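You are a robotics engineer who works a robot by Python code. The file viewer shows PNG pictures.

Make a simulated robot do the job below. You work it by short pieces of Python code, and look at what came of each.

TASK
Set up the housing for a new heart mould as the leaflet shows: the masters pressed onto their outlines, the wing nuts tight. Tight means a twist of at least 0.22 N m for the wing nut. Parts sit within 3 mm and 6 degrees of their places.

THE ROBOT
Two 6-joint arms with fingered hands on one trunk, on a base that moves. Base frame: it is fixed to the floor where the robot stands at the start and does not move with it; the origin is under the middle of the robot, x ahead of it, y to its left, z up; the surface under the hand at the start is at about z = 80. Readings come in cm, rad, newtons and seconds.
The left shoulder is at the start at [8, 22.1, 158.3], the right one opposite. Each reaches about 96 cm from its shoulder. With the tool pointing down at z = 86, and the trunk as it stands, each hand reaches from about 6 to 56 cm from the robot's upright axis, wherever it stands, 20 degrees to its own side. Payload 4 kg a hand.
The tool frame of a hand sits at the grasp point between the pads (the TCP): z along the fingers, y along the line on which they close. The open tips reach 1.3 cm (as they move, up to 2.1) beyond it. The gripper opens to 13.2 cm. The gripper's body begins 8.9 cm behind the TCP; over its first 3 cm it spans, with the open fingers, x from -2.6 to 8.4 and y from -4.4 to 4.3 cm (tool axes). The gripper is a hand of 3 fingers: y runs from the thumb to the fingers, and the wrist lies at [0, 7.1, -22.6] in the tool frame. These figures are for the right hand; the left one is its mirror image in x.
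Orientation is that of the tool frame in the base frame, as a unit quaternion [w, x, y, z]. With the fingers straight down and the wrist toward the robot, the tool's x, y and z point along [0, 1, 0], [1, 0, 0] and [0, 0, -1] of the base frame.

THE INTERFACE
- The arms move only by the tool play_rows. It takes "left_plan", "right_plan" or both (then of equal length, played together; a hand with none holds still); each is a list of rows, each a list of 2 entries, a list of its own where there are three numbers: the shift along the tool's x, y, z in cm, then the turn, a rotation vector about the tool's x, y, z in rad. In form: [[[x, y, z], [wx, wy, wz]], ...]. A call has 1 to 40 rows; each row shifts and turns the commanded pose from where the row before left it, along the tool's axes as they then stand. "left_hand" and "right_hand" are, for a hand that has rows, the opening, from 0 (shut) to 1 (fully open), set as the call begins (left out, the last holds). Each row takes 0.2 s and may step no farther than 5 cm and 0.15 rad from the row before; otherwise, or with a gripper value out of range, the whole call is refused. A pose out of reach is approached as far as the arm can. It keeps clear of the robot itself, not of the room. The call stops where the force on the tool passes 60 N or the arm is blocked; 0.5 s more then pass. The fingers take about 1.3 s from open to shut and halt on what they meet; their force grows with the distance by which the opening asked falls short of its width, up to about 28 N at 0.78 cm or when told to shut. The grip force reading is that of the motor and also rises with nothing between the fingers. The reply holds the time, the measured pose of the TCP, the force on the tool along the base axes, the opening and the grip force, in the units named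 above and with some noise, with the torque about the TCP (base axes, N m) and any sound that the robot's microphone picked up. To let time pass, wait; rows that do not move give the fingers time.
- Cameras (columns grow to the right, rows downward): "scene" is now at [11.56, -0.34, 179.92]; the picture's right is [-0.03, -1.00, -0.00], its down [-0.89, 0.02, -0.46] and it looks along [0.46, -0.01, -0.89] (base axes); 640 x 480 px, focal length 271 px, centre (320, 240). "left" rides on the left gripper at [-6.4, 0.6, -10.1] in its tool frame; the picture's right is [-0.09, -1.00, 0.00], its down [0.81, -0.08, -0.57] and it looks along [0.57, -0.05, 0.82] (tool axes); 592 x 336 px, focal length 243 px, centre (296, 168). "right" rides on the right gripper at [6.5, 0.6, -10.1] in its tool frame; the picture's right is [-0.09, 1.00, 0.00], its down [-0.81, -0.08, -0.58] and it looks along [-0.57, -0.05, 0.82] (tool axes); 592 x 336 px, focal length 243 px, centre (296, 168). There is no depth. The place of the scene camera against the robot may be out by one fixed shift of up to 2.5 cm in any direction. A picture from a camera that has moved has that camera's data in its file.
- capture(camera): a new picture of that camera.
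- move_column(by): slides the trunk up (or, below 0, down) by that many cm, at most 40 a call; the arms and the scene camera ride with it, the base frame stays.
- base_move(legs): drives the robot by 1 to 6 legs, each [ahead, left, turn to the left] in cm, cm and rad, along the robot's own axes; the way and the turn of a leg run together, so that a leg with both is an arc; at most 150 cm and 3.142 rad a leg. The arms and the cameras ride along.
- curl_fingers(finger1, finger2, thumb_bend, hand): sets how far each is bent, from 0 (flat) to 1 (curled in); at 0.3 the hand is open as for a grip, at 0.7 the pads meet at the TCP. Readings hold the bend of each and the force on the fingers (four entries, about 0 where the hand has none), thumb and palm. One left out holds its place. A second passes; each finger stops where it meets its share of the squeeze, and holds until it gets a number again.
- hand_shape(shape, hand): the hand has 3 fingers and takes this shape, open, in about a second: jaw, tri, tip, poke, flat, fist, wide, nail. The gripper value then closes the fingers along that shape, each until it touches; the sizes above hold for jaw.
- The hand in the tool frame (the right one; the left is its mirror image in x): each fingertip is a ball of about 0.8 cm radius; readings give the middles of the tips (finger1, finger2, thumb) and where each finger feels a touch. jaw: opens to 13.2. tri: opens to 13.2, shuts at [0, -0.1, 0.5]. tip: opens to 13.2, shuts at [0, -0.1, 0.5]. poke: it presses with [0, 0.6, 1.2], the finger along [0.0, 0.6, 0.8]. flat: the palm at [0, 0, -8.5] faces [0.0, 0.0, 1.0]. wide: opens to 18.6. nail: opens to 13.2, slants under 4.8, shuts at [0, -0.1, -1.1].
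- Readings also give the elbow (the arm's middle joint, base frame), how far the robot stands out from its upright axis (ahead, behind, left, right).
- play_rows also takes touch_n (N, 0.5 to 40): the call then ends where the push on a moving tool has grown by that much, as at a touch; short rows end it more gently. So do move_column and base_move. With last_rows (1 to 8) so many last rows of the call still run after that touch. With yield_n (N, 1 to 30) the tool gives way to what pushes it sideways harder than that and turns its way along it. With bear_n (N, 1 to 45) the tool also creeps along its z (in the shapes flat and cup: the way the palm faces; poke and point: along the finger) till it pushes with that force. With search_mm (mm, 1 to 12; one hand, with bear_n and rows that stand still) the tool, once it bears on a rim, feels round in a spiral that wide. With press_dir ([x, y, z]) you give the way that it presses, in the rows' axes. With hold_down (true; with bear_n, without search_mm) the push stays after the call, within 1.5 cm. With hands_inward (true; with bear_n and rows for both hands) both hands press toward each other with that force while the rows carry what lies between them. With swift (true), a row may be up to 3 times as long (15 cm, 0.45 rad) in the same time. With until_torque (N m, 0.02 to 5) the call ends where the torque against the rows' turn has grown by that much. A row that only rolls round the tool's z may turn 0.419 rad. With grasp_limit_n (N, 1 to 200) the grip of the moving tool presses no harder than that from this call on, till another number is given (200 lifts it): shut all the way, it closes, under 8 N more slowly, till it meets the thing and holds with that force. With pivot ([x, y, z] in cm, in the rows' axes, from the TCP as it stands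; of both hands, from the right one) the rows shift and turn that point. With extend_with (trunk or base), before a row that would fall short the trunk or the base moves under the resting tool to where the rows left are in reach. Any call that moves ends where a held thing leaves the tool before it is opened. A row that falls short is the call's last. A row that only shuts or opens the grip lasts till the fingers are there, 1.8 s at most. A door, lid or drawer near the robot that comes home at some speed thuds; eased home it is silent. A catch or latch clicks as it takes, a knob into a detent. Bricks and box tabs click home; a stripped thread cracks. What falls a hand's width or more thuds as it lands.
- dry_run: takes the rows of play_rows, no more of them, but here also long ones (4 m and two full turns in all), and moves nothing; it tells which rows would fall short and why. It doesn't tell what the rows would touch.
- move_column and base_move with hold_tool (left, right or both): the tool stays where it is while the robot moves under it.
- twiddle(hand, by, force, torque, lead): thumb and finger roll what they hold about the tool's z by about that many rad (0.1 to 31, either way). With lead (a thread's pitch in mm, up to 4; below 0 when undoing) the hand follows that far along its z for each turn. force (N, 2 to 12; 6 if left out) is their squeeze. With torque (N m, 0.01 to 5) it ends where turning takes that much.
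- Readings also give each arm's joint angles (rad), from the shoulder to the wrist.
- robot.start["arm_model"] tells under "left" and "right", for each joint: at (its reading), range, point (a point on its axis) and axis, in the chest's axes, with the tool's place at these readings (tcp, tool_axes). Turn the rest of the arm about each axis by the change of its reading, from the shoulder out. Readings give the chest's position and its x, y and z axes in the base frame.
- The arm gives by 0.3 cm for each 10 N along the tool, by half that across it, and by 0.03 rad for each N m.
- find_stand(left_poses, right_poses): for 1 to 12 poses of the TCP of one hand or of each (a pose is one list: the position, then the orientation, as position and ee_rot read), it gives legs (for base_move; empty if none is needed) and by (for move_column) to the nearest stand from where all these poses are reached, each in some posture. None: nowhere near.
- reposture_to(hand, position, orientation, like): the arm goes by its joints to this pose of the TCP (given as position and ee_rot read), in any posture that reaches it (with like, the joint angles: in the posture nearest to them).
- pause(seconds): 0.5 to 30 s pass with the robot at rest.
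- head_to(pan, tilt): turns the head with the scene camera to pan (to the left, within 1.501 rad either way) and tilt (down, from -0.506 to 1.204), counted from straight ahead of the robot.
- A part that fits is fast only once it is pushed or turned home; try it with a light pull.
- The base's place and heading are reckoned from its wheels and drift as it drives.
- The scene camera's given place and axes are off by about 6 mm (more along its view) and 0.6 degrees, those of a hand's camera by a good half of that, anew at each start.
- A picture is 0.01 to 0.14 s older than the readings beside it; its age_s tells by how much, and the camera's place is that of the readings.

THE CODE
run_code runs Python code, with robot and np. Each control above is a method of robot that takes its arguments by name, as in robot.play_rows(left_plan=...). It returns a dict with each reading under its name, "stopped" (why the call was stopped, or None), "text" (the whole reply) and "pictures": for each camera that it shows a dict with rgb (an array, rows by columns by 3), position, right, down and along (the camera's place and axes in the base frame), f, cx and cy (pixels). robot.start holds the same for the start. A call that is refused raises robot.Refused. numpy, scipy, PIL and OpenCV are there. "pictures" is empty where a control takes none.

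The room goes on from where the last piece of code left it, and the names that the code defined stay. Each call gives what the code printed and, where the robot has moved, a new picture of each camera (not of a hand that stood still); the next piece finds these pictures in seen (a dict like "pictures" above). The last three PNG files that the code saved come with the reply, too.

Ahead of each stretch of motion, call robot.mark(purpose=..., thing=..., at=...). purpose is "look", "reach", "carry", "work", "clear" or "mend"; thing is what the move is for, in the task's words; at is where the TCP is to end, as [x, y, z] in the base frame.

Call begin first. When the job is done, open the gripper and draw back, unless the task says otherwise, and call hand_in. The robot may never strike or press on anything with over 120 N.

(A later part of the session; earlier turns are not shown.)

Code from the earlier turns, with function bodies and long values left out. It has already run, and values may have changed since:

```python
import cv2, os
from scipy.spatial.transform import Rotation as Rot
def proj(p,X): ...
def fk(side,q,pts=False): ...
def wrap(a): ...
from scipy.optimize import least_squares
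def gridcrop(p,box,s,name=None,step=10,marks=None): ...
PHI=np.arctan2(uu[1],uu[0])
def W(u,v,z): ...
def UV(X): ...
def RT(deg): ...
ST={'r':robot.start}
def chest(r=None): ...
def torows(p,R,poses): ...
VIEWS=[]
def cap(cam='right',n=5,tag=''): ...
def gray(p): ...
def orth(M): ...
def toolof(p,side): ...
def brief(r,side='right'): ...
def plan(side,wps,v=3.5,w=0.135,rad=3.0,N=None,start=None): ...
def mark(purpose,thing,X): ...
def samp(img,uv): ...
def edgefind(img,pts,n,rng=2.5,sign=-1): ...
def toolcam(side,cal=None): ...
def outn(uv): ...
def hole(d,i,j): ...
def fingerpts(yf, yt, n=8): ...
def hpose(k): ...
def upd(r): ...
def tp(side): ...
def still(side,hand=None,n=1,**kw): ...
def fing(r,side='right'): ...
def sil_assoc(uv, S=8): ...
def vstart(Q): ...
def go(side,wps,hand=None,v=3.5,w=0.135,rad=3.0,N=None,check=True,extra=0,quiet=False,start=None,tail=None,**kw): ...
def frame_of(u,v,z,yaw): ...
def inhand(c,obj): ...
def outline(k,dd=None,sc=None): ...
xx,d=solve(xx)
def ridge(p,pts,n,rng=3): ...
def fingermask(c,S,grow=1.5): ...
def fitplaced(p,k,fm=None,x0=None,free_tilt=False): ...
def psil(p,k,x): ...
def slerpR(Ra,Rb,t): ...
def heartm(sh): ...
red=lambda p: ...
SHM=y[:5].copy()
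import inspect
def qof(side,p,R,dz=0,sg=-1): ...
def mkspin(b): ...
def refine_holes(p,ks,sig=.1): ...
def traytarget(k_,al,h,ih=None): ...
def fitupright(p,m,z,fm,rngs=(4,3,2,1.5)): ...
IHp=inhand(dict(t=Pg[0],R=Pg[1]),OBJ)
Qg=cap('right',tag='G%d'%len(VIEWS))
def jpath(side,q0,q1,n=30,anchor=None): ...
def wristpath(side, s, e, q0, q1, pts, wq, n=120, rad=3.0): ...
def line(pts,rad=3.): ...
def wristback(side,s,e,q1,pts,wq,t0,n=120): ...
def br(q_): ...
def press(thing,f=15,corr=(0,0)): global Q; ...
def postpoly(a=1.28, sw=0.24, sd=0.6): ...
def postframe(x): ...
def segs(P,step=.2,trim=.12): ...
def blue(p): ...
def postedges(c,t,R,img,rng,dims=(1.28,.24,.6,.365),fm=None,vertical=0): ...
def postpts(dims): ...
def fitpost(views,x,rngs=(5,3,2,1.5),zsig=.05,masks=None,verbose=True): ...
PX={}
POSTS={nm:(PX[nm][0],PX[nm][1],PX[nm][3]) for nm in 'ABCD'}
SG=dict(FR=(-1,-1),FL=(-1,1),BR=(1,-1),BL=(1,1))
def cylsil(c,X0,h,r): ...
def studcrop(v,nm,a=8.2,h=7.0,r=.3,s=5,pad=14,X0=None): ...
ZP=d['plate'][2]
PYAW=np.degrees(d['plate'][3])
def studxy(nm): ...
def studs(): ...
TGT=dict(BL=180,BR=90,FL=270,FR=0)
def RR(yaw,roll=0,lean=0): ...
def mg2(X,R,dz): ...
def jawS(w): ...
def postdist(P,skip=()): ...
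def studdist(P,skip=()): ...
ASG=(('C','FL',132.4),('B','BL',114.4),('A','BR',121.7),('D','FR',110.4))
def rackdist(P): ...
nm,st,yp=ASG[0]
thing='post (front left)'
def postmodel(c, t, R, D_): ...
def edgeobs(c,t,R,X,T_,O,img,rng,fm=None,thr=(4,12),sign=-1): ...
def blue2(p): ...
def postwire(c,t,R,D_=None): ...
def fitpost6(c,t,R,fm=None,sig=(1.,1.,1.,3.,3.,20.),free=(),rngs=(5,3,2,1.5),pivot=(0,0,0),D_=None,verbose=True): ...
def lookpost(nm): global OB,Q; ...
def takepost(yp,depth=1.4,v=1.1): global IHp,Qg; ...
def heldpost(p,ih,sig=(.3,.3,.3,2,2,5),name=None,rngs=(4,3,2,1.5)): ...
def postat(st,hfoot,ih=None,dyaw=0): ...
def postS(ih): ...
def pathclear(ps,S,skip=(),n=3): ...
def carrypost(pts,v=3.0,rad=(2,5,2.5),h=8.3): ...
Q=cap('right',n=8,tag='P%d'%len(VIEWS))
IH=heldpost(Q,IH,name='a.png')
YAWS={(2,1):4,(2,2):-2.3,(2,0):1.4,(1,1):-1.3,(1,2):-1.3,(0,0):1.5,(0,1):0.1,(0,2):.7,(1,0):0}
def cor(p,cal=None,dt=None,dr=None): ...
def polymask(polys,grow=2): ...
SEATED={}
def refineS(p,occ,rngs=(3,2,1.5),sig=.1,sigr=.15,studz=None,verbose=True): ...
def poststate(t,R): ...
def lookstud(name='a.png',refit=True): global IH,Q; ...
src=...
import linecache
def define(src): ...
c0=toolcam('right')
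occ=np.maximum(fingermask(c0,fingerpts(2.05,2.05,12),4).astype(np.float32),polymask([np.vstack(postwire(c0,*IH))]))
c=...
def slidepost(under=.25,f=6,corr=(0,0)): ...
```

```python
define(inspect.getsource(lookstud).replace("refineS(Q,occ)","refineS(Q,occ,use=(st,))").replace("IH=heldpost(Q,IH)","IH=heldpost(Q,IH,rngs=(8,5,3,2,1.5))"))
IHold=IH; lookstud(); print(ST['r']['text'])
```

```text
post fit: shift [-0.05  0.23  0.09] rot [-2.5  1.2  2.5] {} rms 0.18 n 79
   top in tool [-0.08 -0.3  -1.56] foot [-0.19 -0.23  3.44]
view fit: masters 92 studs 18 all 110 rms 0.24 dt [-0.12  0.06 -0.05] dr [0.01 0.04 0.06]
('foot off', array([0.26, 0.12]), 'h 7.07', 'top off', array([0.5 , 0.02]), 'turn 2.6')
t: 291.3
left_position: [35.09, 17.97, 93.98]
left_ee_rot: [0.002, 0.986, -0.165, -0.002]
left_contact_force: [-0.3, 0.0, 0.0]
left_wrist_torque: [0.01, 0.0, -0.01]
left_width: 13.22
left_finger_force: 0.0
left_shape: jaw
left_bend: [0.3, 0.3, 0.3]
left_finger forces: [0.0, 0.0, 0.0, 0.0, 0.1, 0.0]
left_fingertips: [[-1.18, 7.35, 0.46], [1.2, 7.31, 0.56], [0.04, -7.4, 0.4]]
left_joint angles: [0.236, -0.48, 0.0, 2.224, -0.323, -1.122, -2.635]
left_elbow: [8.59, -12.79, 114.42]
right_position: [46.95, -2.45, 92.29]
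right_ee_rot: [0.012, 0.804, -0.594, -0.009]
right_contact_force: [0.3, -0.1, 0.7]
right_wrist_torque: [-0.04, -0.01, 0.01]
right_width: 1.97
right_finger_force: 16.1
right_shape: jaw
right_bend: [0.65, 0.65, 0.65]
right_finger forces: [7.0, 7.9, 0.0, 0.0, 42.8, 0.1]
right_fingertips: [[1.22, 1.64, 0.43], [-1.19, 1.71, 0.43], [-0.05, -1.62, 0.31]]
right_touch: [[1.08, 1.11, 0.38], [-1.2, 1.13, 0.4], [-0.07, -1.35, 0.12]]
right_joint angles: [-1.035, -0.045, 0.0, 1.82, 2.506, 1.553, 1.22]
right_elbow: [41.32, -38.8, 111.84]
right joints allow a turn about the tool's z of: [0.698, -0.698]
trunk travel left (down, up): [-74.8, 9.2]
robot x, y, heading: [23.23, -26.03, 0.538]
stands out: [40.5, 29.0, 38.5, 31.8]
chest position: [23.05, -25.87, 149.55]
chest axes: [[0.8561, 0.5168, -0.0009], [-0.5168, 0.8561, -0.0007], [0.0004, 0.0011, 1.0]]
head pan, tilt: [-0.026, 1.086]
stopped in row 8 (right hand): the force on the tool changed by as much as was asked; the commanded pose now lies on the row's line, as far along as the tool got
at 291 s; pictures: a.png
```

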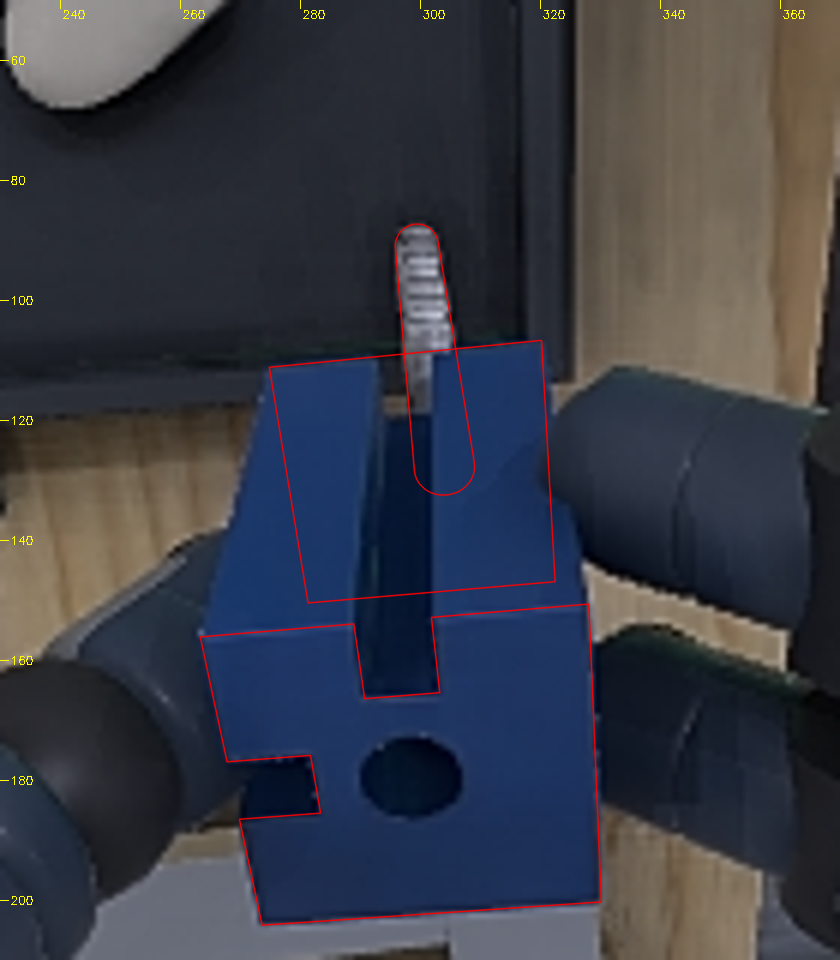

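```python
def slidepost(under=.25,f=6,corr=(0,0),up=0):
    s=vstart(Q); T1=postat(st,7.5); foot=s[0]+s[1]@(IH[0]-IH[1][:,2]*5); o=foot-W(*studxy(st),0); o[2]=0; o=o*under+W(*corr,0)
    h0=foot[2]-ZP; ps=([(s[0]+[0,0,up],s[1])] if up else [])+[((s[0]+[0,0,up]+T1[0]+o)/2,slerpR(s[1],T1[1],.5)),(T1[0]+o,T1[1])]; h=7.5
    for dz in [.2]*4+[.5]*11+[.25]*2+[.15]*8: h-=dz; ps.append((T1[0]+o*np.clip((h-3)/3.5,0,1)+[0,0,h-7.5],T1[1]))
    r=upd(robot.play_rows(right_plan=torows(*s,ps),touch_n=f)); brief(r); fing(r); print(poststate(*tp('right'))); return r
r=slidepost(under=.28,up=.25)
```

```text
t297.7 right uvz [ 44.39 -14.23  85.11] yaw 179.9 tilt [ 0.64 -1.07] F [1.9 1.3 2.3] w 1.86 gf 16.2 stop: stopped in row 28 (right hand): the force on the tool changed by as much as was asked; the commanded pose now lies on the row's line, as far along as the tool got
   > right_touch: [[1.13, 1.07, 0.41], [-1.14, 1.13, 0.48], [-0.14, -1.47, 0.09]]
   > stopped in row 28 (right hand): the force on the tool changed by as much as was asked; the commanded pose now lies on the row's line, as far along as the tool got
   tips [[1.22, 1.64, 0.43], [-1.15, 1.6, 0.46], [-0.05, -1.62, 0.31]] ff [6.4, 7.1, 0.0, 0.1, 55.4, 0.0] T [-0.04, 0.02, 0.06]
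('foot off', array([ 0.09, -0.01]), 'h -0.01', 'top off', array([ 0.1 , -0.02]), 'turn -0.0')
at 298 s; pictures: scene, right
```

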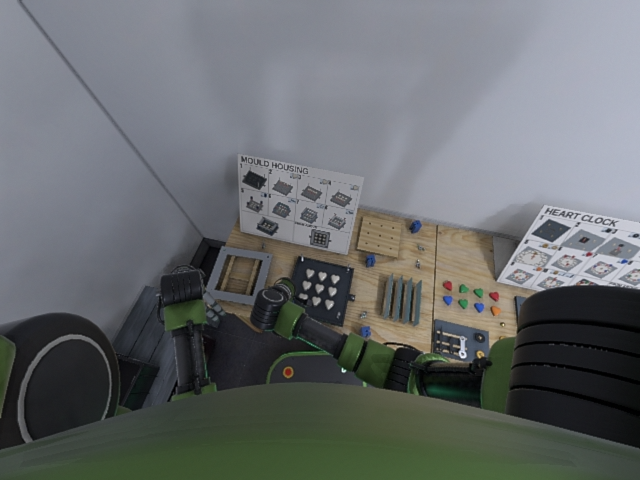

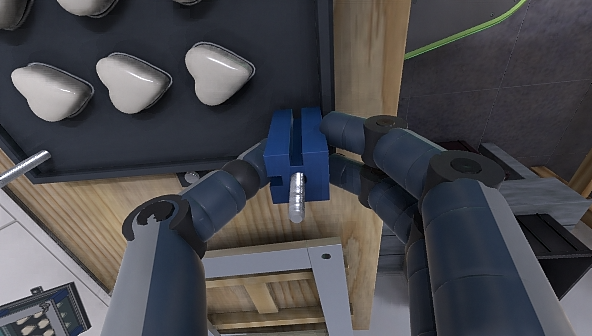

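```python
lookstud(name=None)
p0,R0_=tp('right'); mark('clear',thing,p0+[0,0,6])
r=still('right',hand=.34); fing(r); print(r.get('right_touch'))
def lookseated(st_,name='a.png',x0=None):
    global Q
    Q=cap('right',n=8,tag='P%d'%len(VIEWS)); t_=np.array(ST['r']['right_fingertips']); c0=toolcam('right'); fm=fingermask(c0,fingerpts(t_[:2,1],-t_[2,1],12),2).astype(np.float32)
    ob=frame_of(*studxy(st_),ZP+5,np.radians(TGT[st_]+PYAW)); SEATED[st_]=ob; refineS(Q,cv2.dilate(fm,np.ones((5,5),np.uint8)),use=()); c=cor(Q)
    fm2=np.maximum(fm,polymask([cylsil(c,W(*studxy(st_),ZP+5),2.15,.36)],2)); o=fitpost6(c,*ob,fm=fm2,sig=(.1,.1,.1,.3,.3,20)); SEATED[st_]=o
    px=proj(c,ob[0]-[0,0,2]).astype(int); gridcrop(Q,(px[0]-60,px[1]-60,px[0]+60,px[1]+80),5,name,step=20,marks=postwire(c,*o)); return o
o=lookseated(st)
```

```text
post fit: shift [0.03 0.03 0.01] rot [ 0.5 -0.2 -0.5] {} rms 0.18 n 75
   top in tool [-0.06 -0.31 -1.57] foot [-0.15 -0.28  3.43]
view fit: masters 132 studs 3 all 139 rms 0.22 dt [-0.14  0.03 -0.13] dr [-0.    0.01  0.05]
('foot off', array([ 0.  , -0.02]), 'h -0.13', 'top off', array([-0.03, -0.02]), 'turn -0.5')
t300.1 right uvz [ 44.33 -14.31  85.14] yaw 180.0 tilt [ 0.97 -1.19] F [ 0.1 -0.3  0.6] w 4.36 gf 0.0 stop: None
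   > left_mean force: [-0.2, 0.04, 0.16]
   > right_mean force: [-3.62, 0.46, 0.28]
   tips [[1.16, 2.98, 0.45], [-1.16, 3.01, 0.43], [0.03, -3.03, 0.41]] ff [0.0, 0.0, 0.0, 0.0, 0.1, 0.1] T [-0.01, 0.01, -0.02]
None
view fit: masters 137 studs 0 all 142 rms 0.22 dt [-0.17  0.04 -0.13] dr [ 0.    0.02 -0.01]
post fit: shift [ 0.01  0.1  -0.13] rot [-0.1 -0.1 -0.2] {} rms 0.12 n 71
at 300 s; pictures: scene, right, a.png
```

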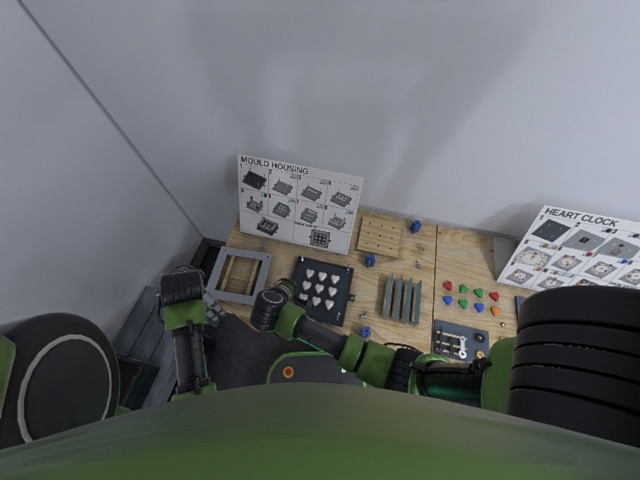

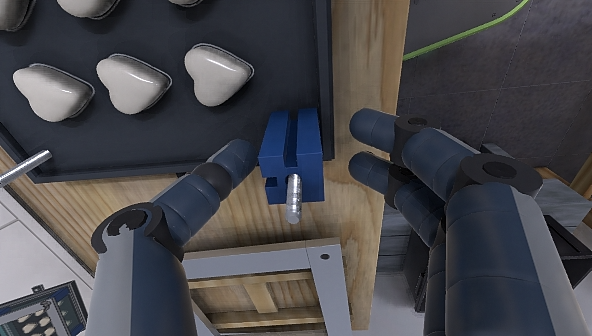

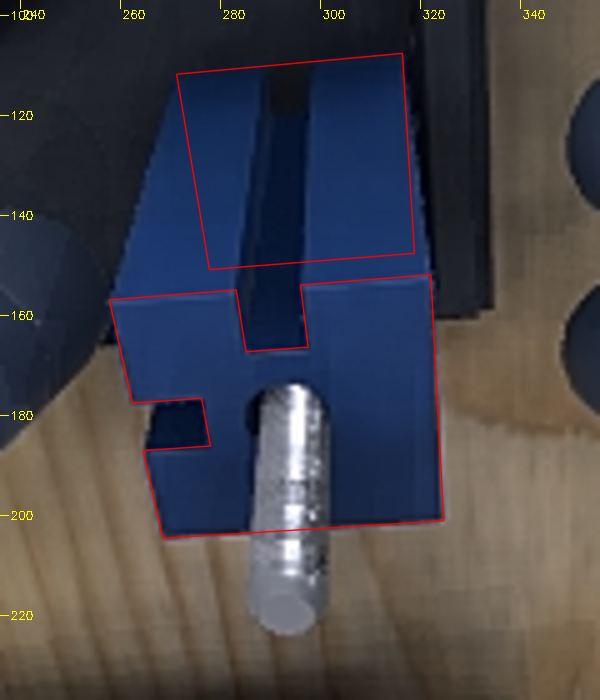

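```python
POSTS[nm]=(*studxy(st),np.radians(PYAW),86.7)
def flyto(e,pts,fr,S_,purpose,at,v=3.2,rad=(2,5,2.5),hand=None,need=.8,skip=(),w=.135,**kw):
    s=tp('right'); wps=[(p_,slerpR(s[1],e[1],t_)) for p_,t_ in zip(pts,fr)]+[e]; s0,ps,rows=plan('right',wps,v=v,w=w,rad=list(rad),start=s)
    cl=pathclear([s]+ps,S_,skip); c0=np.minimum(pathclear([s,s],S_,skip),pathclear([e,e],S_,skip)); mg=[round(float(qof('right',*p_,sg=np.sign(ST['r']['right_joint angles'][5]))[1]),2) for p_ in ps]; print(len(ps),'clear stud/post/leaf/rack',cl,'ends',c0,'margin',min(mg))
    assert (cl>=np.minimum(need,c0-.15)).all() and min(mg)>.05
    mark(purpose,thing,at); r=go('right',wps,v=v,w=w,rad=list(rad),start=s,hand=hand,**kw); return r
nm,st,yp=ASG[1]; thing='post (back left)'; s=tp('right'); e=(W(*PX[nm][:2],88.2),RT(yp))
r=flyto(e,[s[0]+W(0,-.6,3.5),W(49,-22,90.6),W(62.5,-35,91)],[0,.15,.9],jawS(4.4),'reach',W(*PX[nm][:2],83.6))
lookpost(nm)
```

```text
14 clear stud/post/leaf/rack [0.6 0.7 7.  6.4] ends [1.7 0.7 7.  6.4] margin 0.28
Traceback (most recent call last):
  File "code207", line 8, in <module>
    r=flyto(e,[s[0]+W(0,-.6,3.5),W(49,-22,90.6),W(62.5,-35,91)],[0,.15,.9],jawS(4.4),'reach',W(*PX[nm][:2],83.6))
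  File "code207", line 5, in flyto
    assert (cl>=np.minimum(need,c0-.15)).all() and min(mg)>.05
           ^^^^^^^^^^^^^^^^^^^^^^^^^^^^^^^^^^^^^^^^^^^^^^^^^^^
AssertionError
at 300 s; pictures: none, as the robot has not moved
```

```python
r=flyto(e,[s[0]+W(0,-.6,3.5),W(49,-22,91.2),W(63,-35.5,91.8)],[0,.15,.9],jawS(4.4),'reach',W(*PX[nm][:2],83.6))
lookpost(nm)
```

```text
14 clear stud/post/leaf/rack [1.3 0.7 7.  6.4] ends [1.7 0.7 7.  6.4] margin 0.28
t303.4 right uvz [ 67.21 -37.24  88.14] yaw 114.4 tilt [-0.03  0.23] F [ 0.1  0.5 -1.1] w 4.36 gf 0.0 stop: None
post fit: shift [ 0.02 -0.14 -0.05] rot [-0.  -0.  -0.1] {} rms 0.12 n 108
[ 67.27 -37.22  84.95] heading 114.3
at 303 s; pictures: scene, right, a.png
```

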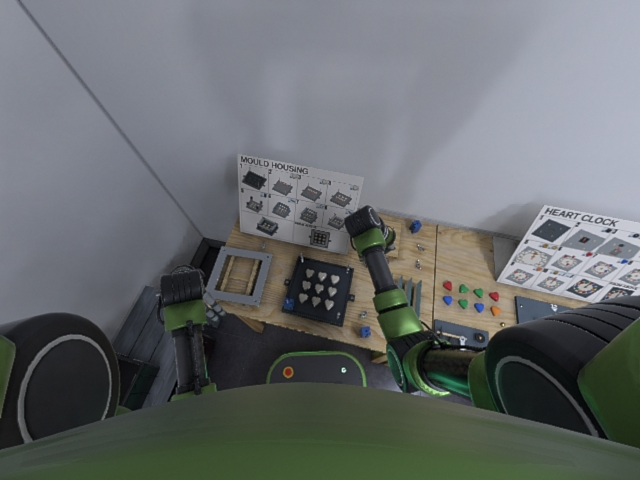

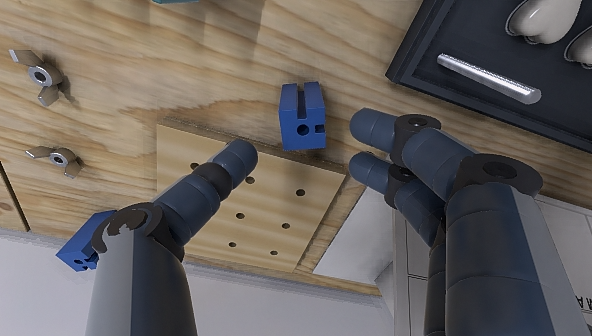

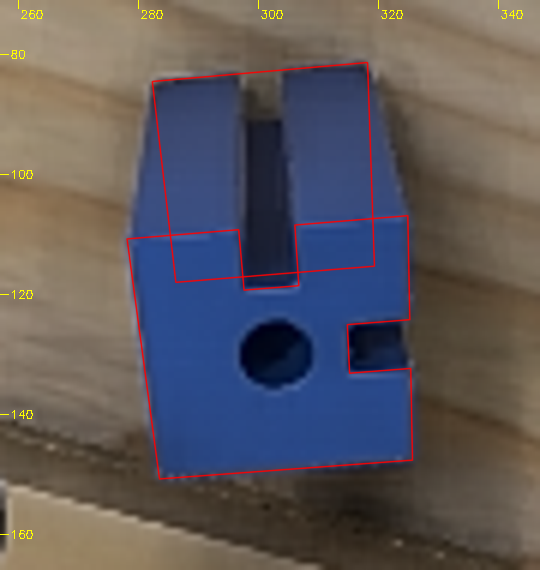

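```python
def takepost(yp,depth=1.4,v=1.1,force=14,lean=-1.8):
    global IHp,Qg
    h=np.degrees(np.arctan2(OB[1][1,0],OB[1][0,0])-PHI); y=yp+((h-yp+45)%90-45); P=(OB[0]-[0,0,depth],RR(y,0,lean)); s=vstart(Q)
    r=go('right',[(P[0]+[0,0,min(2.5,s[0][2]-P[0][2]-.3)],P[1]),P],v=v,w=.05,rad=0,start=s,grasp_limit_n=force)
    r=still('right',hand=0.0); fing(r)
    IHp=inhand(dict(t=P[0],R=P[1]),OB); Qg=cap('right',n=6,tag='G%d'%len(VIEWS)); return r
r=takepost(yp); IH=heldpost(Qg,IHp)
s=tp('right'); e=postat(st,8.1)
assert abs(r['right_width']-2.3)<.3
r=carrypost([s[0]+[0,0,4.5],W(66.0,-29,92.5),e[0]+W(.3,-.8,1.9)],rad=(2,5,1.2),h=8.1)
lookstud()
```

```text
t305.1 right uvz [ 67.09 -37.43  83.5 ] yaw 114.5 tilt [-1.05  1.44] F [-0.8  0.3 -0.4] w 4.36 gf 0.0 stop: None
t306.5 right uvz [ 67.11 -37.44  83.47] yaw 114.5 tilt [-1.07  1.43] F [-0.7  1.  -0.2] w 2.14 gf 14.1 stop: None
   > left_mean force: [-0.15, 0.05, 0.02]
   > right_mean force: [0.18, 0.04, 0.09]
   > right_touch: [[1.26, 1.48, 0.55], [-1.28, 1.55, 0.43], [-0.03, -1.08, 0.41]]
   tips [[1.28, 2.02, 0.54], [-1.22, 1.97, 0.47], [0.0, -1.63, 0.45]] ff [6.2, 6.4, 0.0, 0.0, 12.6, 0.0] T [0.0, 0.0, -0.02]
post fit: shift [ 0.12 -0.07  0.18] rot [-0.4  1.7  0.1] {} rms 0.12 n 82
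   top in tool [-0.06  0.22 -1.57] foot [-0.1  -0.08  3.42]
13 clear stud/post/leaf/rack [0.8 9.  5.3 5.5] 0.22
Traceback (most recent call last):
  File "code209", line 10, in <module>
    r=carrypost([s[0]+[0,0,4.5],W(66.0,-29,92.5),e[0]+W(.3,-.8,1.9)],rad=(2,5,1.2),h=8.1)
  File "code200", line 13, in carrypost
    assert cl.min()>.8 and min(mg)>.05
           ^^^^^^^^^^^^^^^^^^^^^^^^^^^
AssertionError
at 306 s; pictures: scene, right
```

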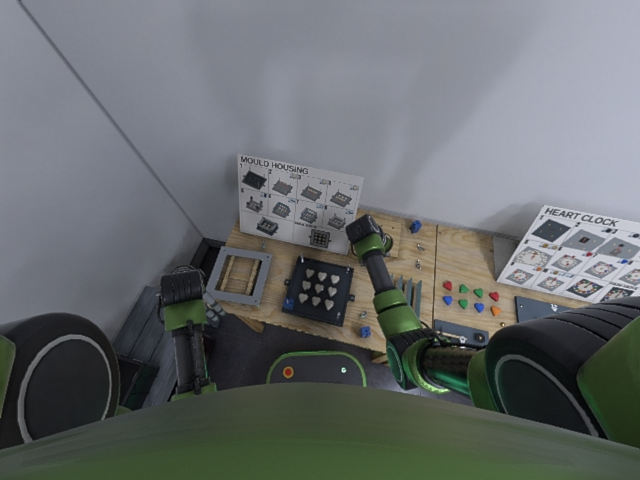

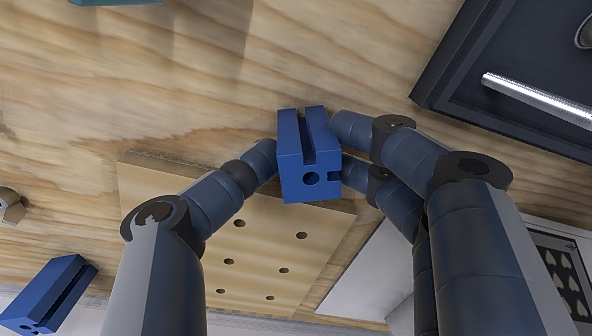

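```python
e=postat(st,8.25)
r=carrypost([s[0]+[0,0,4.5],W(66.0,-29,92.5),e[0]+W(.3,-.8,1.9)],rad=(2,5,1.2),h=8.25)
lookstud()
```

```text
13 clear stud/post/leaf/rack [1.  9.  5.3 5.5] 0.22
t310.3 right uvz [ 61.29 -13.78  93.44] yaw 180.4 tilt [-3.39 -0.25] F [-0.4 -0.1  0. ] w 2.2 gf 13.6 stop: None
   > right_touch: [[1.2, 1.4, 0.46], [-1.24, 1.53, 0.55], [0.05, -1.08, 0.41]]
   tips [[1.28, 2.02, 0.54], [-1.22, 1.97, 0.47], [0.05, -1.84, 0.34]] ff [7.2, 6.9, 0.0, 0.0, 14.1, 0.0] T [0.0, 0.0, 0.01]
post fit: shift [-0.01 -0.02 -0.01] rot [ 1.2 -0.2  0. ] {} rms 0.11 n 73
   top in tool [-0.12  0.2  -1.57] foot [-0.05 -0.09  3.42]
view fit: masters 47 studs 22 all 70 rms 0.26 dt [-0.15  0.02 -0.18] dr [ 0.01 -0.    0.04]
('foot off', array([0.07, 0.05]), 'h 8.15', 'top off', array([0.07, 0.14]), 'turn -0.5')
at 310 s; pictures: scene, right, a.png
```

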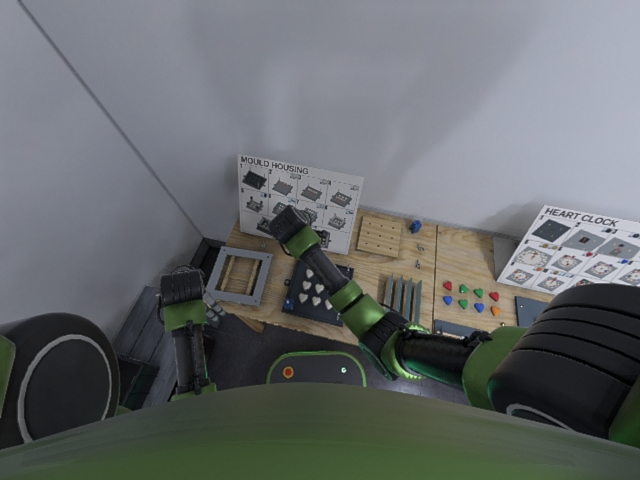

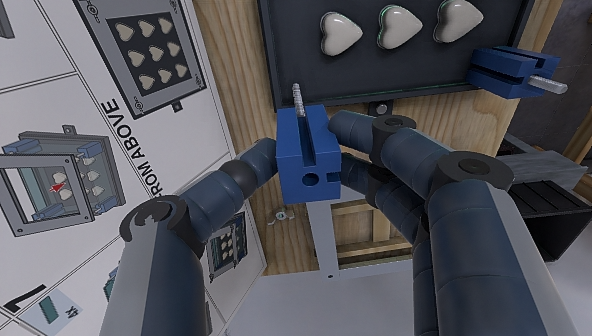

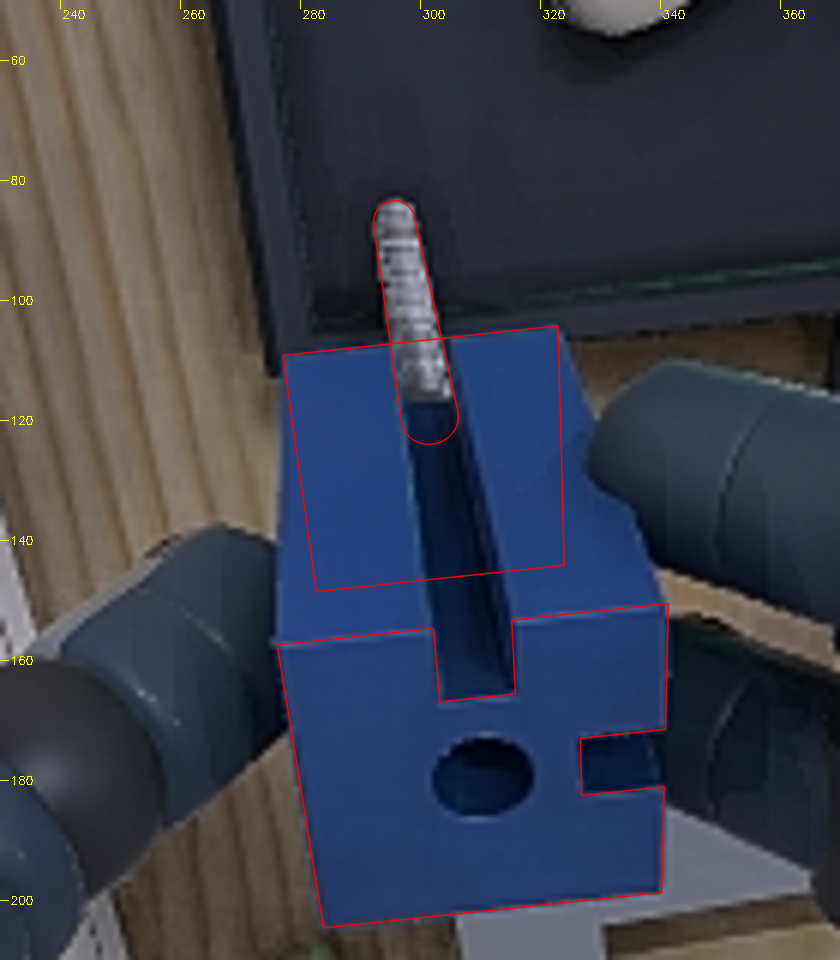

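```python
def finishpost():
    r=ST['r']; t,R=tp('right'); h=(t+R@(IH[0]-IH[1][:,2]*5))[2]-ZP
    if h>.3: print('not down'); lookstud(); return False
    mark('clear',thing,t+[0,0,6]); r=still('right',hand=.34); fing(r); lookseated(st); POSTS[nm]=(*studxy(st),np.radians(PYAW),86.7); return True
r=slidepost(under=.45); ok=finishpost()
```

```text
t316.5 right uvz [ 61.21 -13.75  85.11] yaw 181.3 tilt [-3.21  0.76] F [-2.  -1.   2.4] w 2.11 gf 14.7 stop: stopped in row 27 (right hand): the force on the tool changed by as much as was asked; the commanded pose now lies on the row's line, as far along as the tool got
   > right_touch: [[1.24, 1.42, 0.48], [-1.15, 1.34, 0.51], [0.04, -1.14, 0.35]]
   > stopped in row 27 (right hand): the force on the tool changed by as much as was asked; the commanded pose now lies on the row's line, as far along as the tool got
   tips [[1.28, 2.02, 0.54], [-1.29, 1.89, 0.39], [0.05, -1.84, 0.34]] ff [7.6, 8.2, 0.0, 0.1, 13.3, 0.0] T [0.02, -0.07, 0.01]
('foot off', array([0.15, 0.12]), 'h 0.01', 'top off', array([0.13, 0.13]), 'turn 0.2')
t317.6 right uvz [ 61.21 -13.78  85.07] yaw 181.2 tilt [-3.26  0.78] F [0.1 0.1 0.9] w 4.35 gf 0.0 stop: None
   > left_mean force: [0.17, -0.04, 0.05]
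   > right_mean force: [-0.46, -0.53, 1.06]
   tips [[1.18, 2.99, 0.54], [-1.14, 3.01, 0.48], [0.01, -3.1, 0.37]] ff [0.0, 0.0, 0.0, 0.0, 0.0, 0.0] T [0.01, -0.01, 0.0]
view fit: masters 115 studs 0 all 126 rms 0.21 dt [-0.11 -0.   -0.14] dr [-0.    0.02  0.01]
post fit: shift [-0.05 -0.09 -0.12] rot [-0.1 -0.1 -0.2] {} rms 0.10 n 75
at 318 s; pictures: scene, right, a.png
```

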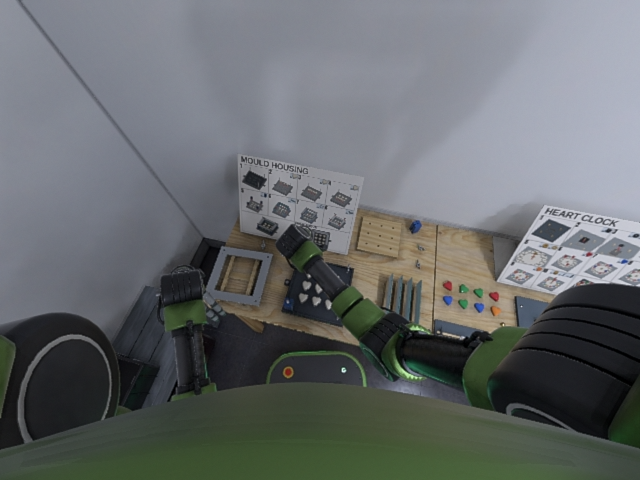

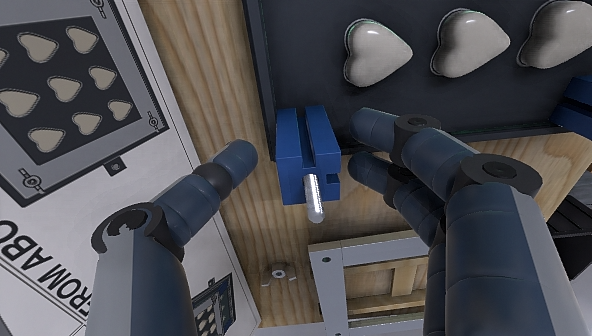

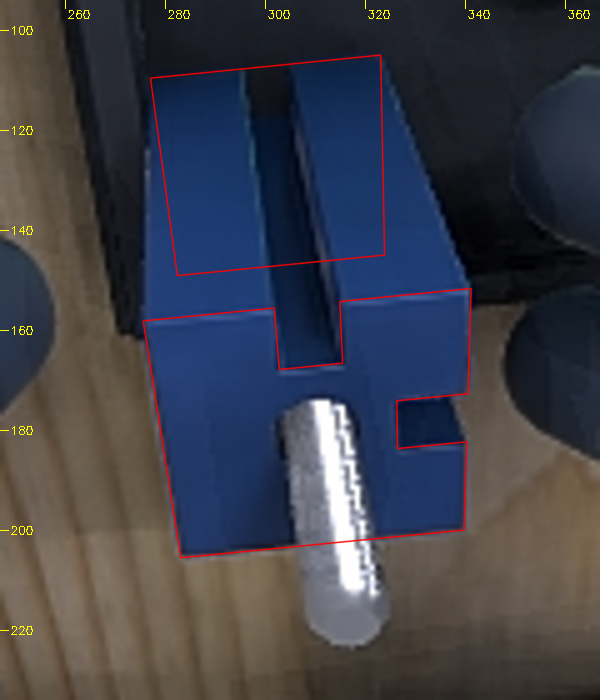

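```python
nm,st,yp=ASG[2]; thing='post (back right)'; s=tp('right'); e=(W(*PX[nm][:2],88.0),RT(yp))
r=flyto(e,[s[0]+W(0,-.6,3.5),W(62.5,-24,91.8),W(69,-35,91.8),W(82.5,-48.5,90)],[0,.1,.45,.95],jawS(4.4),'reach',W(*PX[nm][:2],83.6),rad=(2,4,5,2.5))
lookpost(nm)
```

```text
18 clear stud/post/leaf/rack [1.6 0.7 5.2 9.7] ends [ 1.9  0.7  5.2 18.7] margin 0.2
t321.8 right uvz [ 86.17 -51.69  88.06] yaw 121.6 tilt [ 0.01 -0.02] F [-0.3  0.7  0.3] w 4.4 gf 0.0 stop: None
post fit: shift [-0.17  0.11 -0.05] rot [0.  0.  0.1] {} rms 0.10 n 108
[ 85.81 -51.66  84.95] heading 31.8
at 322 s; pictures: scene, right, a.png
```

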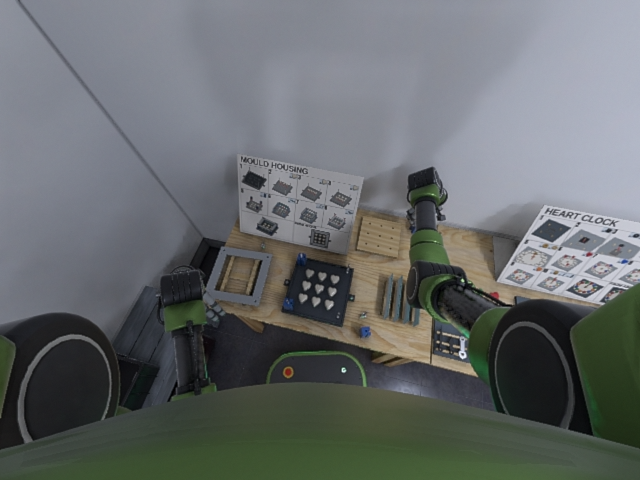

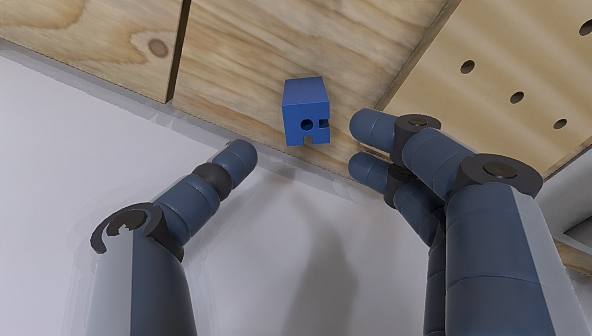

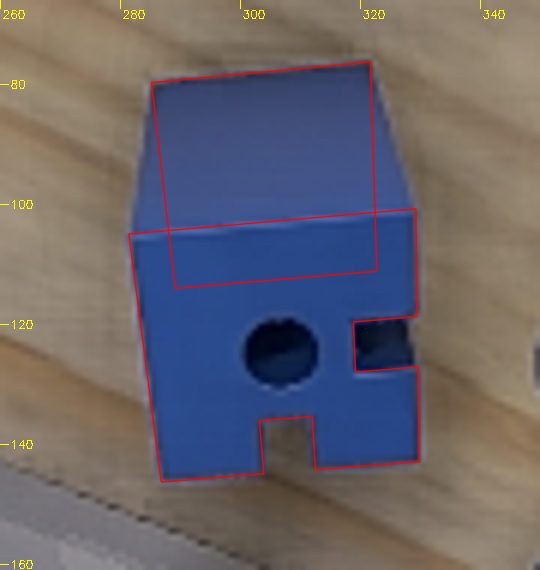

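```python
r=takepost(yp,lean=0); IH=heldpost(Qg,IHp)
s=tp('right'); e=postat(st,8.25)
assert abs(r['right_width']-2.3)<.3
r=carrypost([s[0]+[0,0,4.0],W(72,-41,92),e[0]+W(.7,-.7,1.8)],rad=(2,5,1.2),h=8.25)
lookstud()
```

```text
t323.8 right uvz [ 85.76 -51.55  83.61] yaw 121.8 tilt [-0.09 -0.12] F [ 0.3 -0.3 -0.9] w 4.4 gf 0.0 stop: None
t325.6 right uvz [ 85.75 -51.5   83.61] yaw 121.8 tilt [-0.09 -0.12] F [-0.5 -0.4  0.9] w 2.36 gf 14.2 stop: None
   > left_mean force: [-0.01, -0.05, 0.09]
   > right_mean force: [-0.18, 0.13, 0.14]
   > right_touch: [[1.19, 1.37, 0.54], [-1.21, 1.37, 0.53], [-0.03, -1.2, 0.28]]
   tips [[1.19, 1.84, 0.52], [-1.21, 1.85, 0.51], [-0.08, -1.82, 0.26]] ff [6.4, 6.0, 0.0, 0.1, 12.5, 0.0] T [0.01, -0.02, 0.01]
post fit: shift [ 0.02 -0.02  0.11] rot [-1.9  0.1  0.2] {} rms 0.14 n 75
   top in tool [-0.02  0.05 -1.5 ] foot [-0.02 -0.12  3.49]
15 clear stud/post/leaf/rack [1.  9.  8.4 8. ] 0.1
t329.1 right uvz [ 61.11 -30.33  93.48] yaw 181.2 tilt [-1.82 -0.12] F [-0.1 -0.4 -0.7] w 2.33 gf 14.1 stop: None
   > right_touch: [[1.24, 1.3, 0.44], [-1.18, 1.37, 0.48], [-0.02, -1.27, 0.45]]
   tips [[1.19, 1.84, 0.52], [-1.21, 1.85, 0.51], [-0.08, -1.82, 0.26]] ff [6.1, 6.0, 0.1, 0.1, 12.1, 0.0] T [0.01, 0.01, 0.05]
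post fit: shift [ 0.01 -0.02 -0.  ] rot [ 0.1  0.1 -0.1] {} rms 0.12 n 74
   top in tool [-0.03  0.02 -1.5 ] foot [-0.02 -0.13  3.5 ]
view fit: masters 45 studs 20 all 65 rms 0.25 dt [-0.13  0.02 -0.1 ] dr [ 0.04 -0.02  0.03]
('foot off', array([-0.28, -0.11]), 'h 8.20', 'top off', array([-0.27, -0.1 ]), 'turn 0.2')
at 329 s; pictures: scene, right, a.png
```

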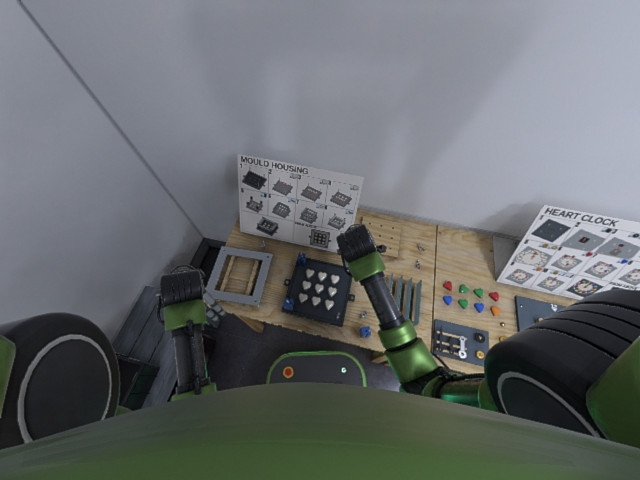

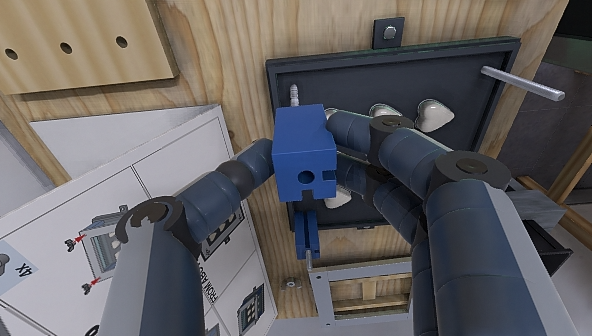

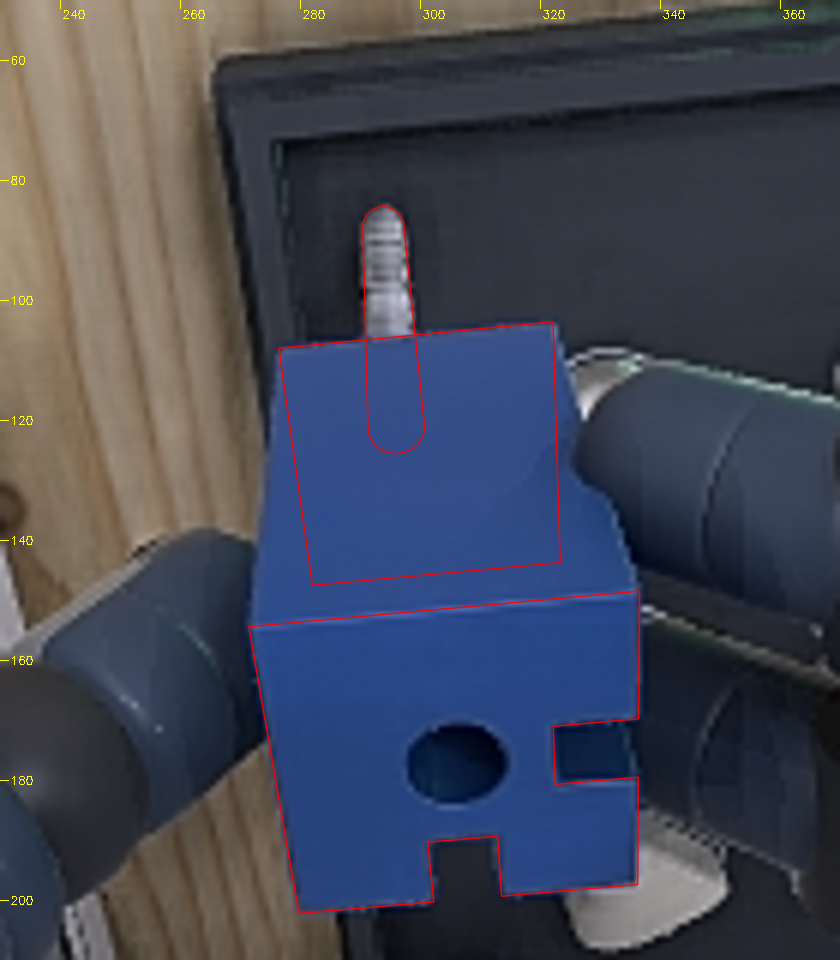

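```python
r=slidepost(under=.35); ok=finishpost()
```

```text
t335.3 right uvz [ 61.46 -30.15  85.06] yaw 180.7 tilt [-1.86  0.49] F [ 0.1 -0.7  2.3] w 2.35 gf 13.9 stop: stopped in row 27 (right hand): the force on the tool changed by as much as was asked; the commanded pose now lies on the row's line, as far along as the tool got
   > right_touch: [[1.17, 1.33, 0.48], [-1.19, 1.33, 0.55], [-0.09, -1.28, 0.36]]
   > stopped in row 27 (right hand): the force on the tool changed by as much as was asked; the commanded pose now lies on the row's line, as far along as the tool got
   tips [[1.19, 1.84, 0.52], [-1.21, 1.85, 0.51], [-0.08, -1.82, 0.26]] ff [6.7, 6.5, 0.0, 0.0, 13.0, 0.0] T [-0.01, 0.0, 0.01]
('foot off', array([0.21, 0.08]), 'h -0.12', 'top off', array([0.21, 0.05]), 'turn -0.3')
t336.5 right uvz [ 61.39 -30.22  85.  ] yaw 180.7 tilt [-1.87  0.38] F [ 0.3  0.7 -1.1] w 4.43 gf 0.0 stop: None
   > left_mean force: [-0.08, -0.26, 0.23]
   > right_mean force: [-0.2, 0.4, 0.99]
   tips [[1.24, 3.03, 0.49], [-1.15, 3.02, 0.6], [-0.01, -3.05, 0.35]] ff [0.0, 0.0, 0.0, 0.0, 0.0, 0.0] T [0.03, -0.01, -0.02]
view fit: masters 117 studs 0 all 129 rms 0.22 dt [-0.1   0.01 -0.01] dr [ 0.02  0.05 -0.02]
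post fit: shift [-0.02 -0.06 -0.04] rot [ 0.1 -0.6 -0.5] {} rms 0.30 n 71
at 336 s; pictures: scene, right, a.png
```

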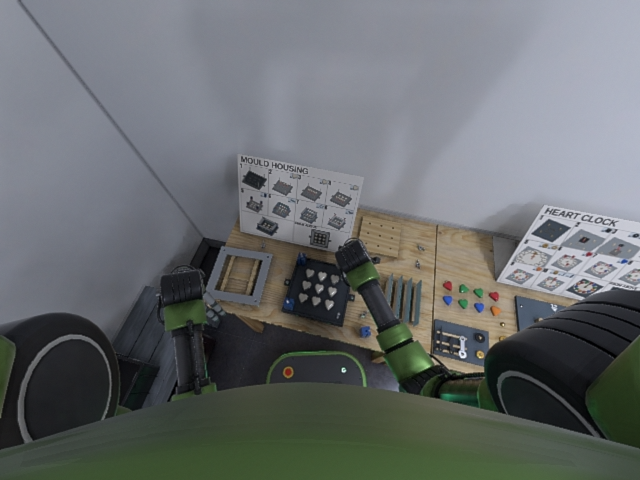

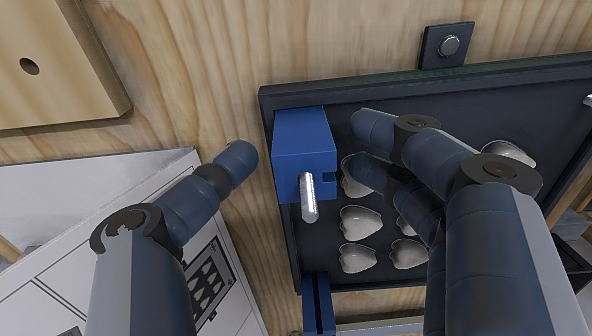

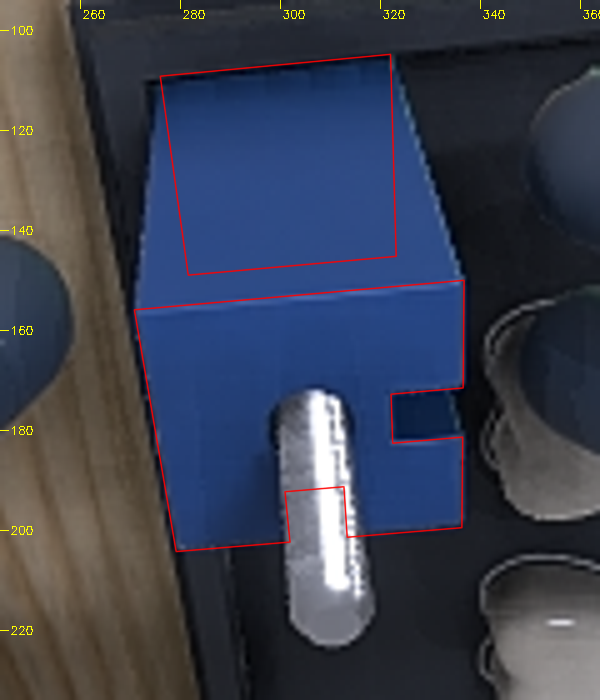

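```python
t_=np.array(ST['r']['right_fingertips']); fm=fingermask(toolcam('right'),fingerpts(t_[:2,1],-t_[2,1],12),2)
for j in [(2,1),(2,2),(1,2)]: x,sl=fitplaced(Q,j,fm=fm,x0=[0,0,0,np.radians(YAWS[j]),0,0])
gridcrop(br(Q),(330,195,400,280),9,'a.png',step=20)
c,A=chest()
for dz in (0,8):
    for X in ((45,-35,92),(50,-37,91),(55,-38,90),(58,-42,90),(62,-42,90)):
        q=np.array([0,-.4,0,1.8,1.6,0,1.54]); 
        def f(y): qq=q.copy(); qq[[0,1,3]]=y; return A@fk('right',qq)[0]+c+[0,0,dz]-W(*X)
        q[[0,1,3]]=least_squares(f,q[[0,1,3]]).x; R=orth(A@fk('right',q)[1]); wr=UV(W(*X)+R@[0,7.1,-22.6])
        print(dz,X,q.round(2),'tilt %.0f'%np.degrees(np.arccos(-R[2,2])),'wrist',wr.round(0))
for dz in (0,4,8): print(dz,'D',mg2(W(*PX['D'][:2],83.6),RT(110.4),dz),mg2(W(*PX['D'][:2],88),RT(110.4),dz),'FR',mg2(W(*studxy('FR'),93.5),RT(271),dz),mg2(W(*studxy('FR'),85),RT(271),dz),'rack 271',mg2(W(56,-45,84.5),RT(270),dz),mg2(W(56,-55,91),RT(270),dz),'rack 91',mg2(W(56,-55,91),RT(90),dz),'side',mg2(W(53,-14,91.5),RT(271),dz),mg2(W(53,-30,91.5),RT(271),dz))
```

```text
placed (2, 1) off [-0.01  0.02 -0.01] yaw 4.5 tilt [-0.  0.] rms 0.15 n 54
placed (2, 2) off [-0.    0.01  0.01] yaw -1.5 tilt [-0.  0.] rms 0.19 n 43
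placed (1, 2) off [-0.02 -0.    0.02] yaw -5.2 tilt [ 0. -0.] rms 0.20 n 24
0 (45, -35, 92) [-0.47 -0.89  0.    2.11  1.6   0.    1.54] tilt 30 wrist [ 32. -47. 108.]
0 (50, -37, 91) [-0.27 -0.81  0.    2.06  1.6   0.    1.54] tilt 31 wrist [ 35. -46. 107.]
0 (55, -38, 90) [-0.15 -0.71  0.    1.98  1.6   0.    1.54] tilt 33 wrist [ 38. -46. 105.]
0 (58, -42, 90) [ 0.02 -0.67  0.    1.96  1.6   0.    1.54] tilt 34 wrist [ 40. -47. 105.]
0 (62, -42, 90) [ 0.05 -0.58  0.    1.9   1.6   0.    1.54] tilt 36 wrist [ 44. -46. 104.]
8 (45, -35, 92) [-0.47 -0.77  0.    1.89  1.6   0.    1.54] tilt 24 wrist [ 34. -46. 110.]
8 (50, -37, 91) [-0.27 -0.69  0.    1.83  1.6   0.    1.54] tilt 25 wrist [ 36. -45. 108.]
8 (55, -38, 90) [-0.15 -0.59  0.    1.75  1.6   0.    1.54] tilt 26 wrist [ 40. -45. 107.]
8 (58, -42, 90) [ 0.02 -0.56  0.    1.73  1.6   0.    1.54] tilt 27 wrist [ 42. -46. 107.]
8 (62, -42, 90) [ 0.05 -0.47  0.    1.67  1.6   0.    1.54] tilt 29 wrist [ 45. -46. 106.]
0 D (0.16, 0.16) (0.06, 0.06) FR (0.36, 0.28) (0.62, 0.34) rack 271 (0.42, 0.42) (0.05, 0.05) rack 91 (0.29, 0.29) side (0.62, 0.19) (0.55, 0.34)
4 D (0.25, 0.25) (0.15, 0.15) FR (0.47, 0.31) (0.71, 0.37) rack 271 (0.51, 0.42) (0.14, 0.14) rack 91 (0.37, 0.37) side (0.67, 0.21) (0.67, 0.36)
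8 D (0.34, 0.27) (0.24, 0.24) FR (0.6, 0.33) (0.74, 0.42) rack 271 (0.6, 0.43) (0.23, 0.23) rack 91 (0.46, 0.42) side (0.74, 0.24) (0.8, 0.38)
at 336 s; pictures: a.png
```

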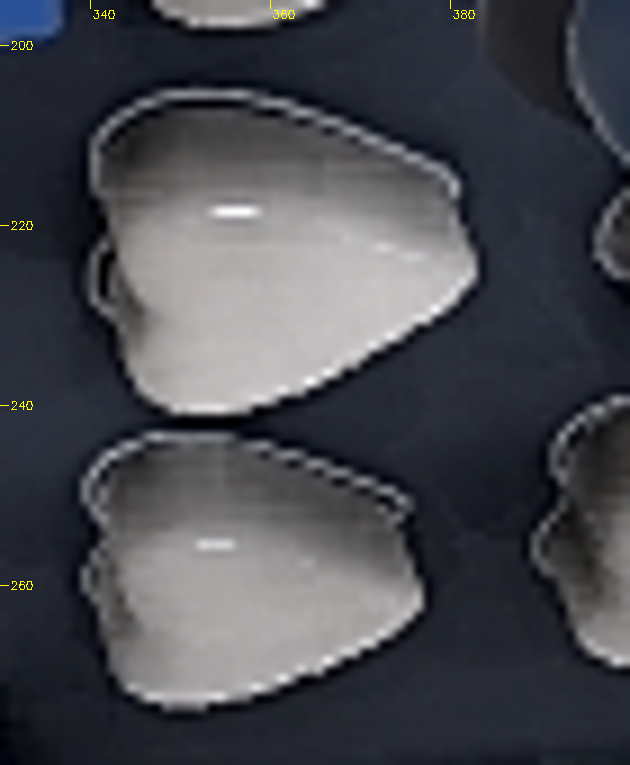

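```python
mark('clear',thing,tp('right')[0]+[0,0,7.5])
r=upd(robot.move_column(by=7.5)); brief(r); print(r['chest position'],UV(np.array(r['left_position'])))
nm,st,yp=ASG[3]; thing='post (front right)'; s=tp('right'); e=(W(*PX[nm][:2],88.0),RT(yp))
r=flyto(e,[W(53,-37,91.8),W(45,-39.8,89.5)],[.45,.95],jawS(4.4),'reach',W(*PX[nm][:2],83.6),rad=(5,2.5))
lookpost(nm)
```

```text
t338.0 right uvz [ 61.45 -30.22  92.6 ] yaw 180.7 tilt [-1.88  0.34] F [ 0.7 -0.4  0.2] w 4.48 gf 0.0 stop: None
[23.05, -25.89, 156.76] [ 38.5424459    8.56053527 101.62      ]
11 clear stud/post/leaf/rack [2.8 2.2 9.4 4. ] ends [3.5 2.2 9.1 4.9] margin 0.19
t341.5 right uvz [ 42.81 -39.92  87.77] yaw 110.8 tilt [ 0.19 -0.07] F [-0.2  0.3  0.8] w 4.48 gf 0.1 stop: None
post fit: shift [ 0.1  -0.03 -0.09] rot [-0.   0.  -0.2] {} rms 0.12 n 108
[ 42.68 -39.83  84.91] heading 200.2
at 341 s; pictures: scene, right, left, a.png
```

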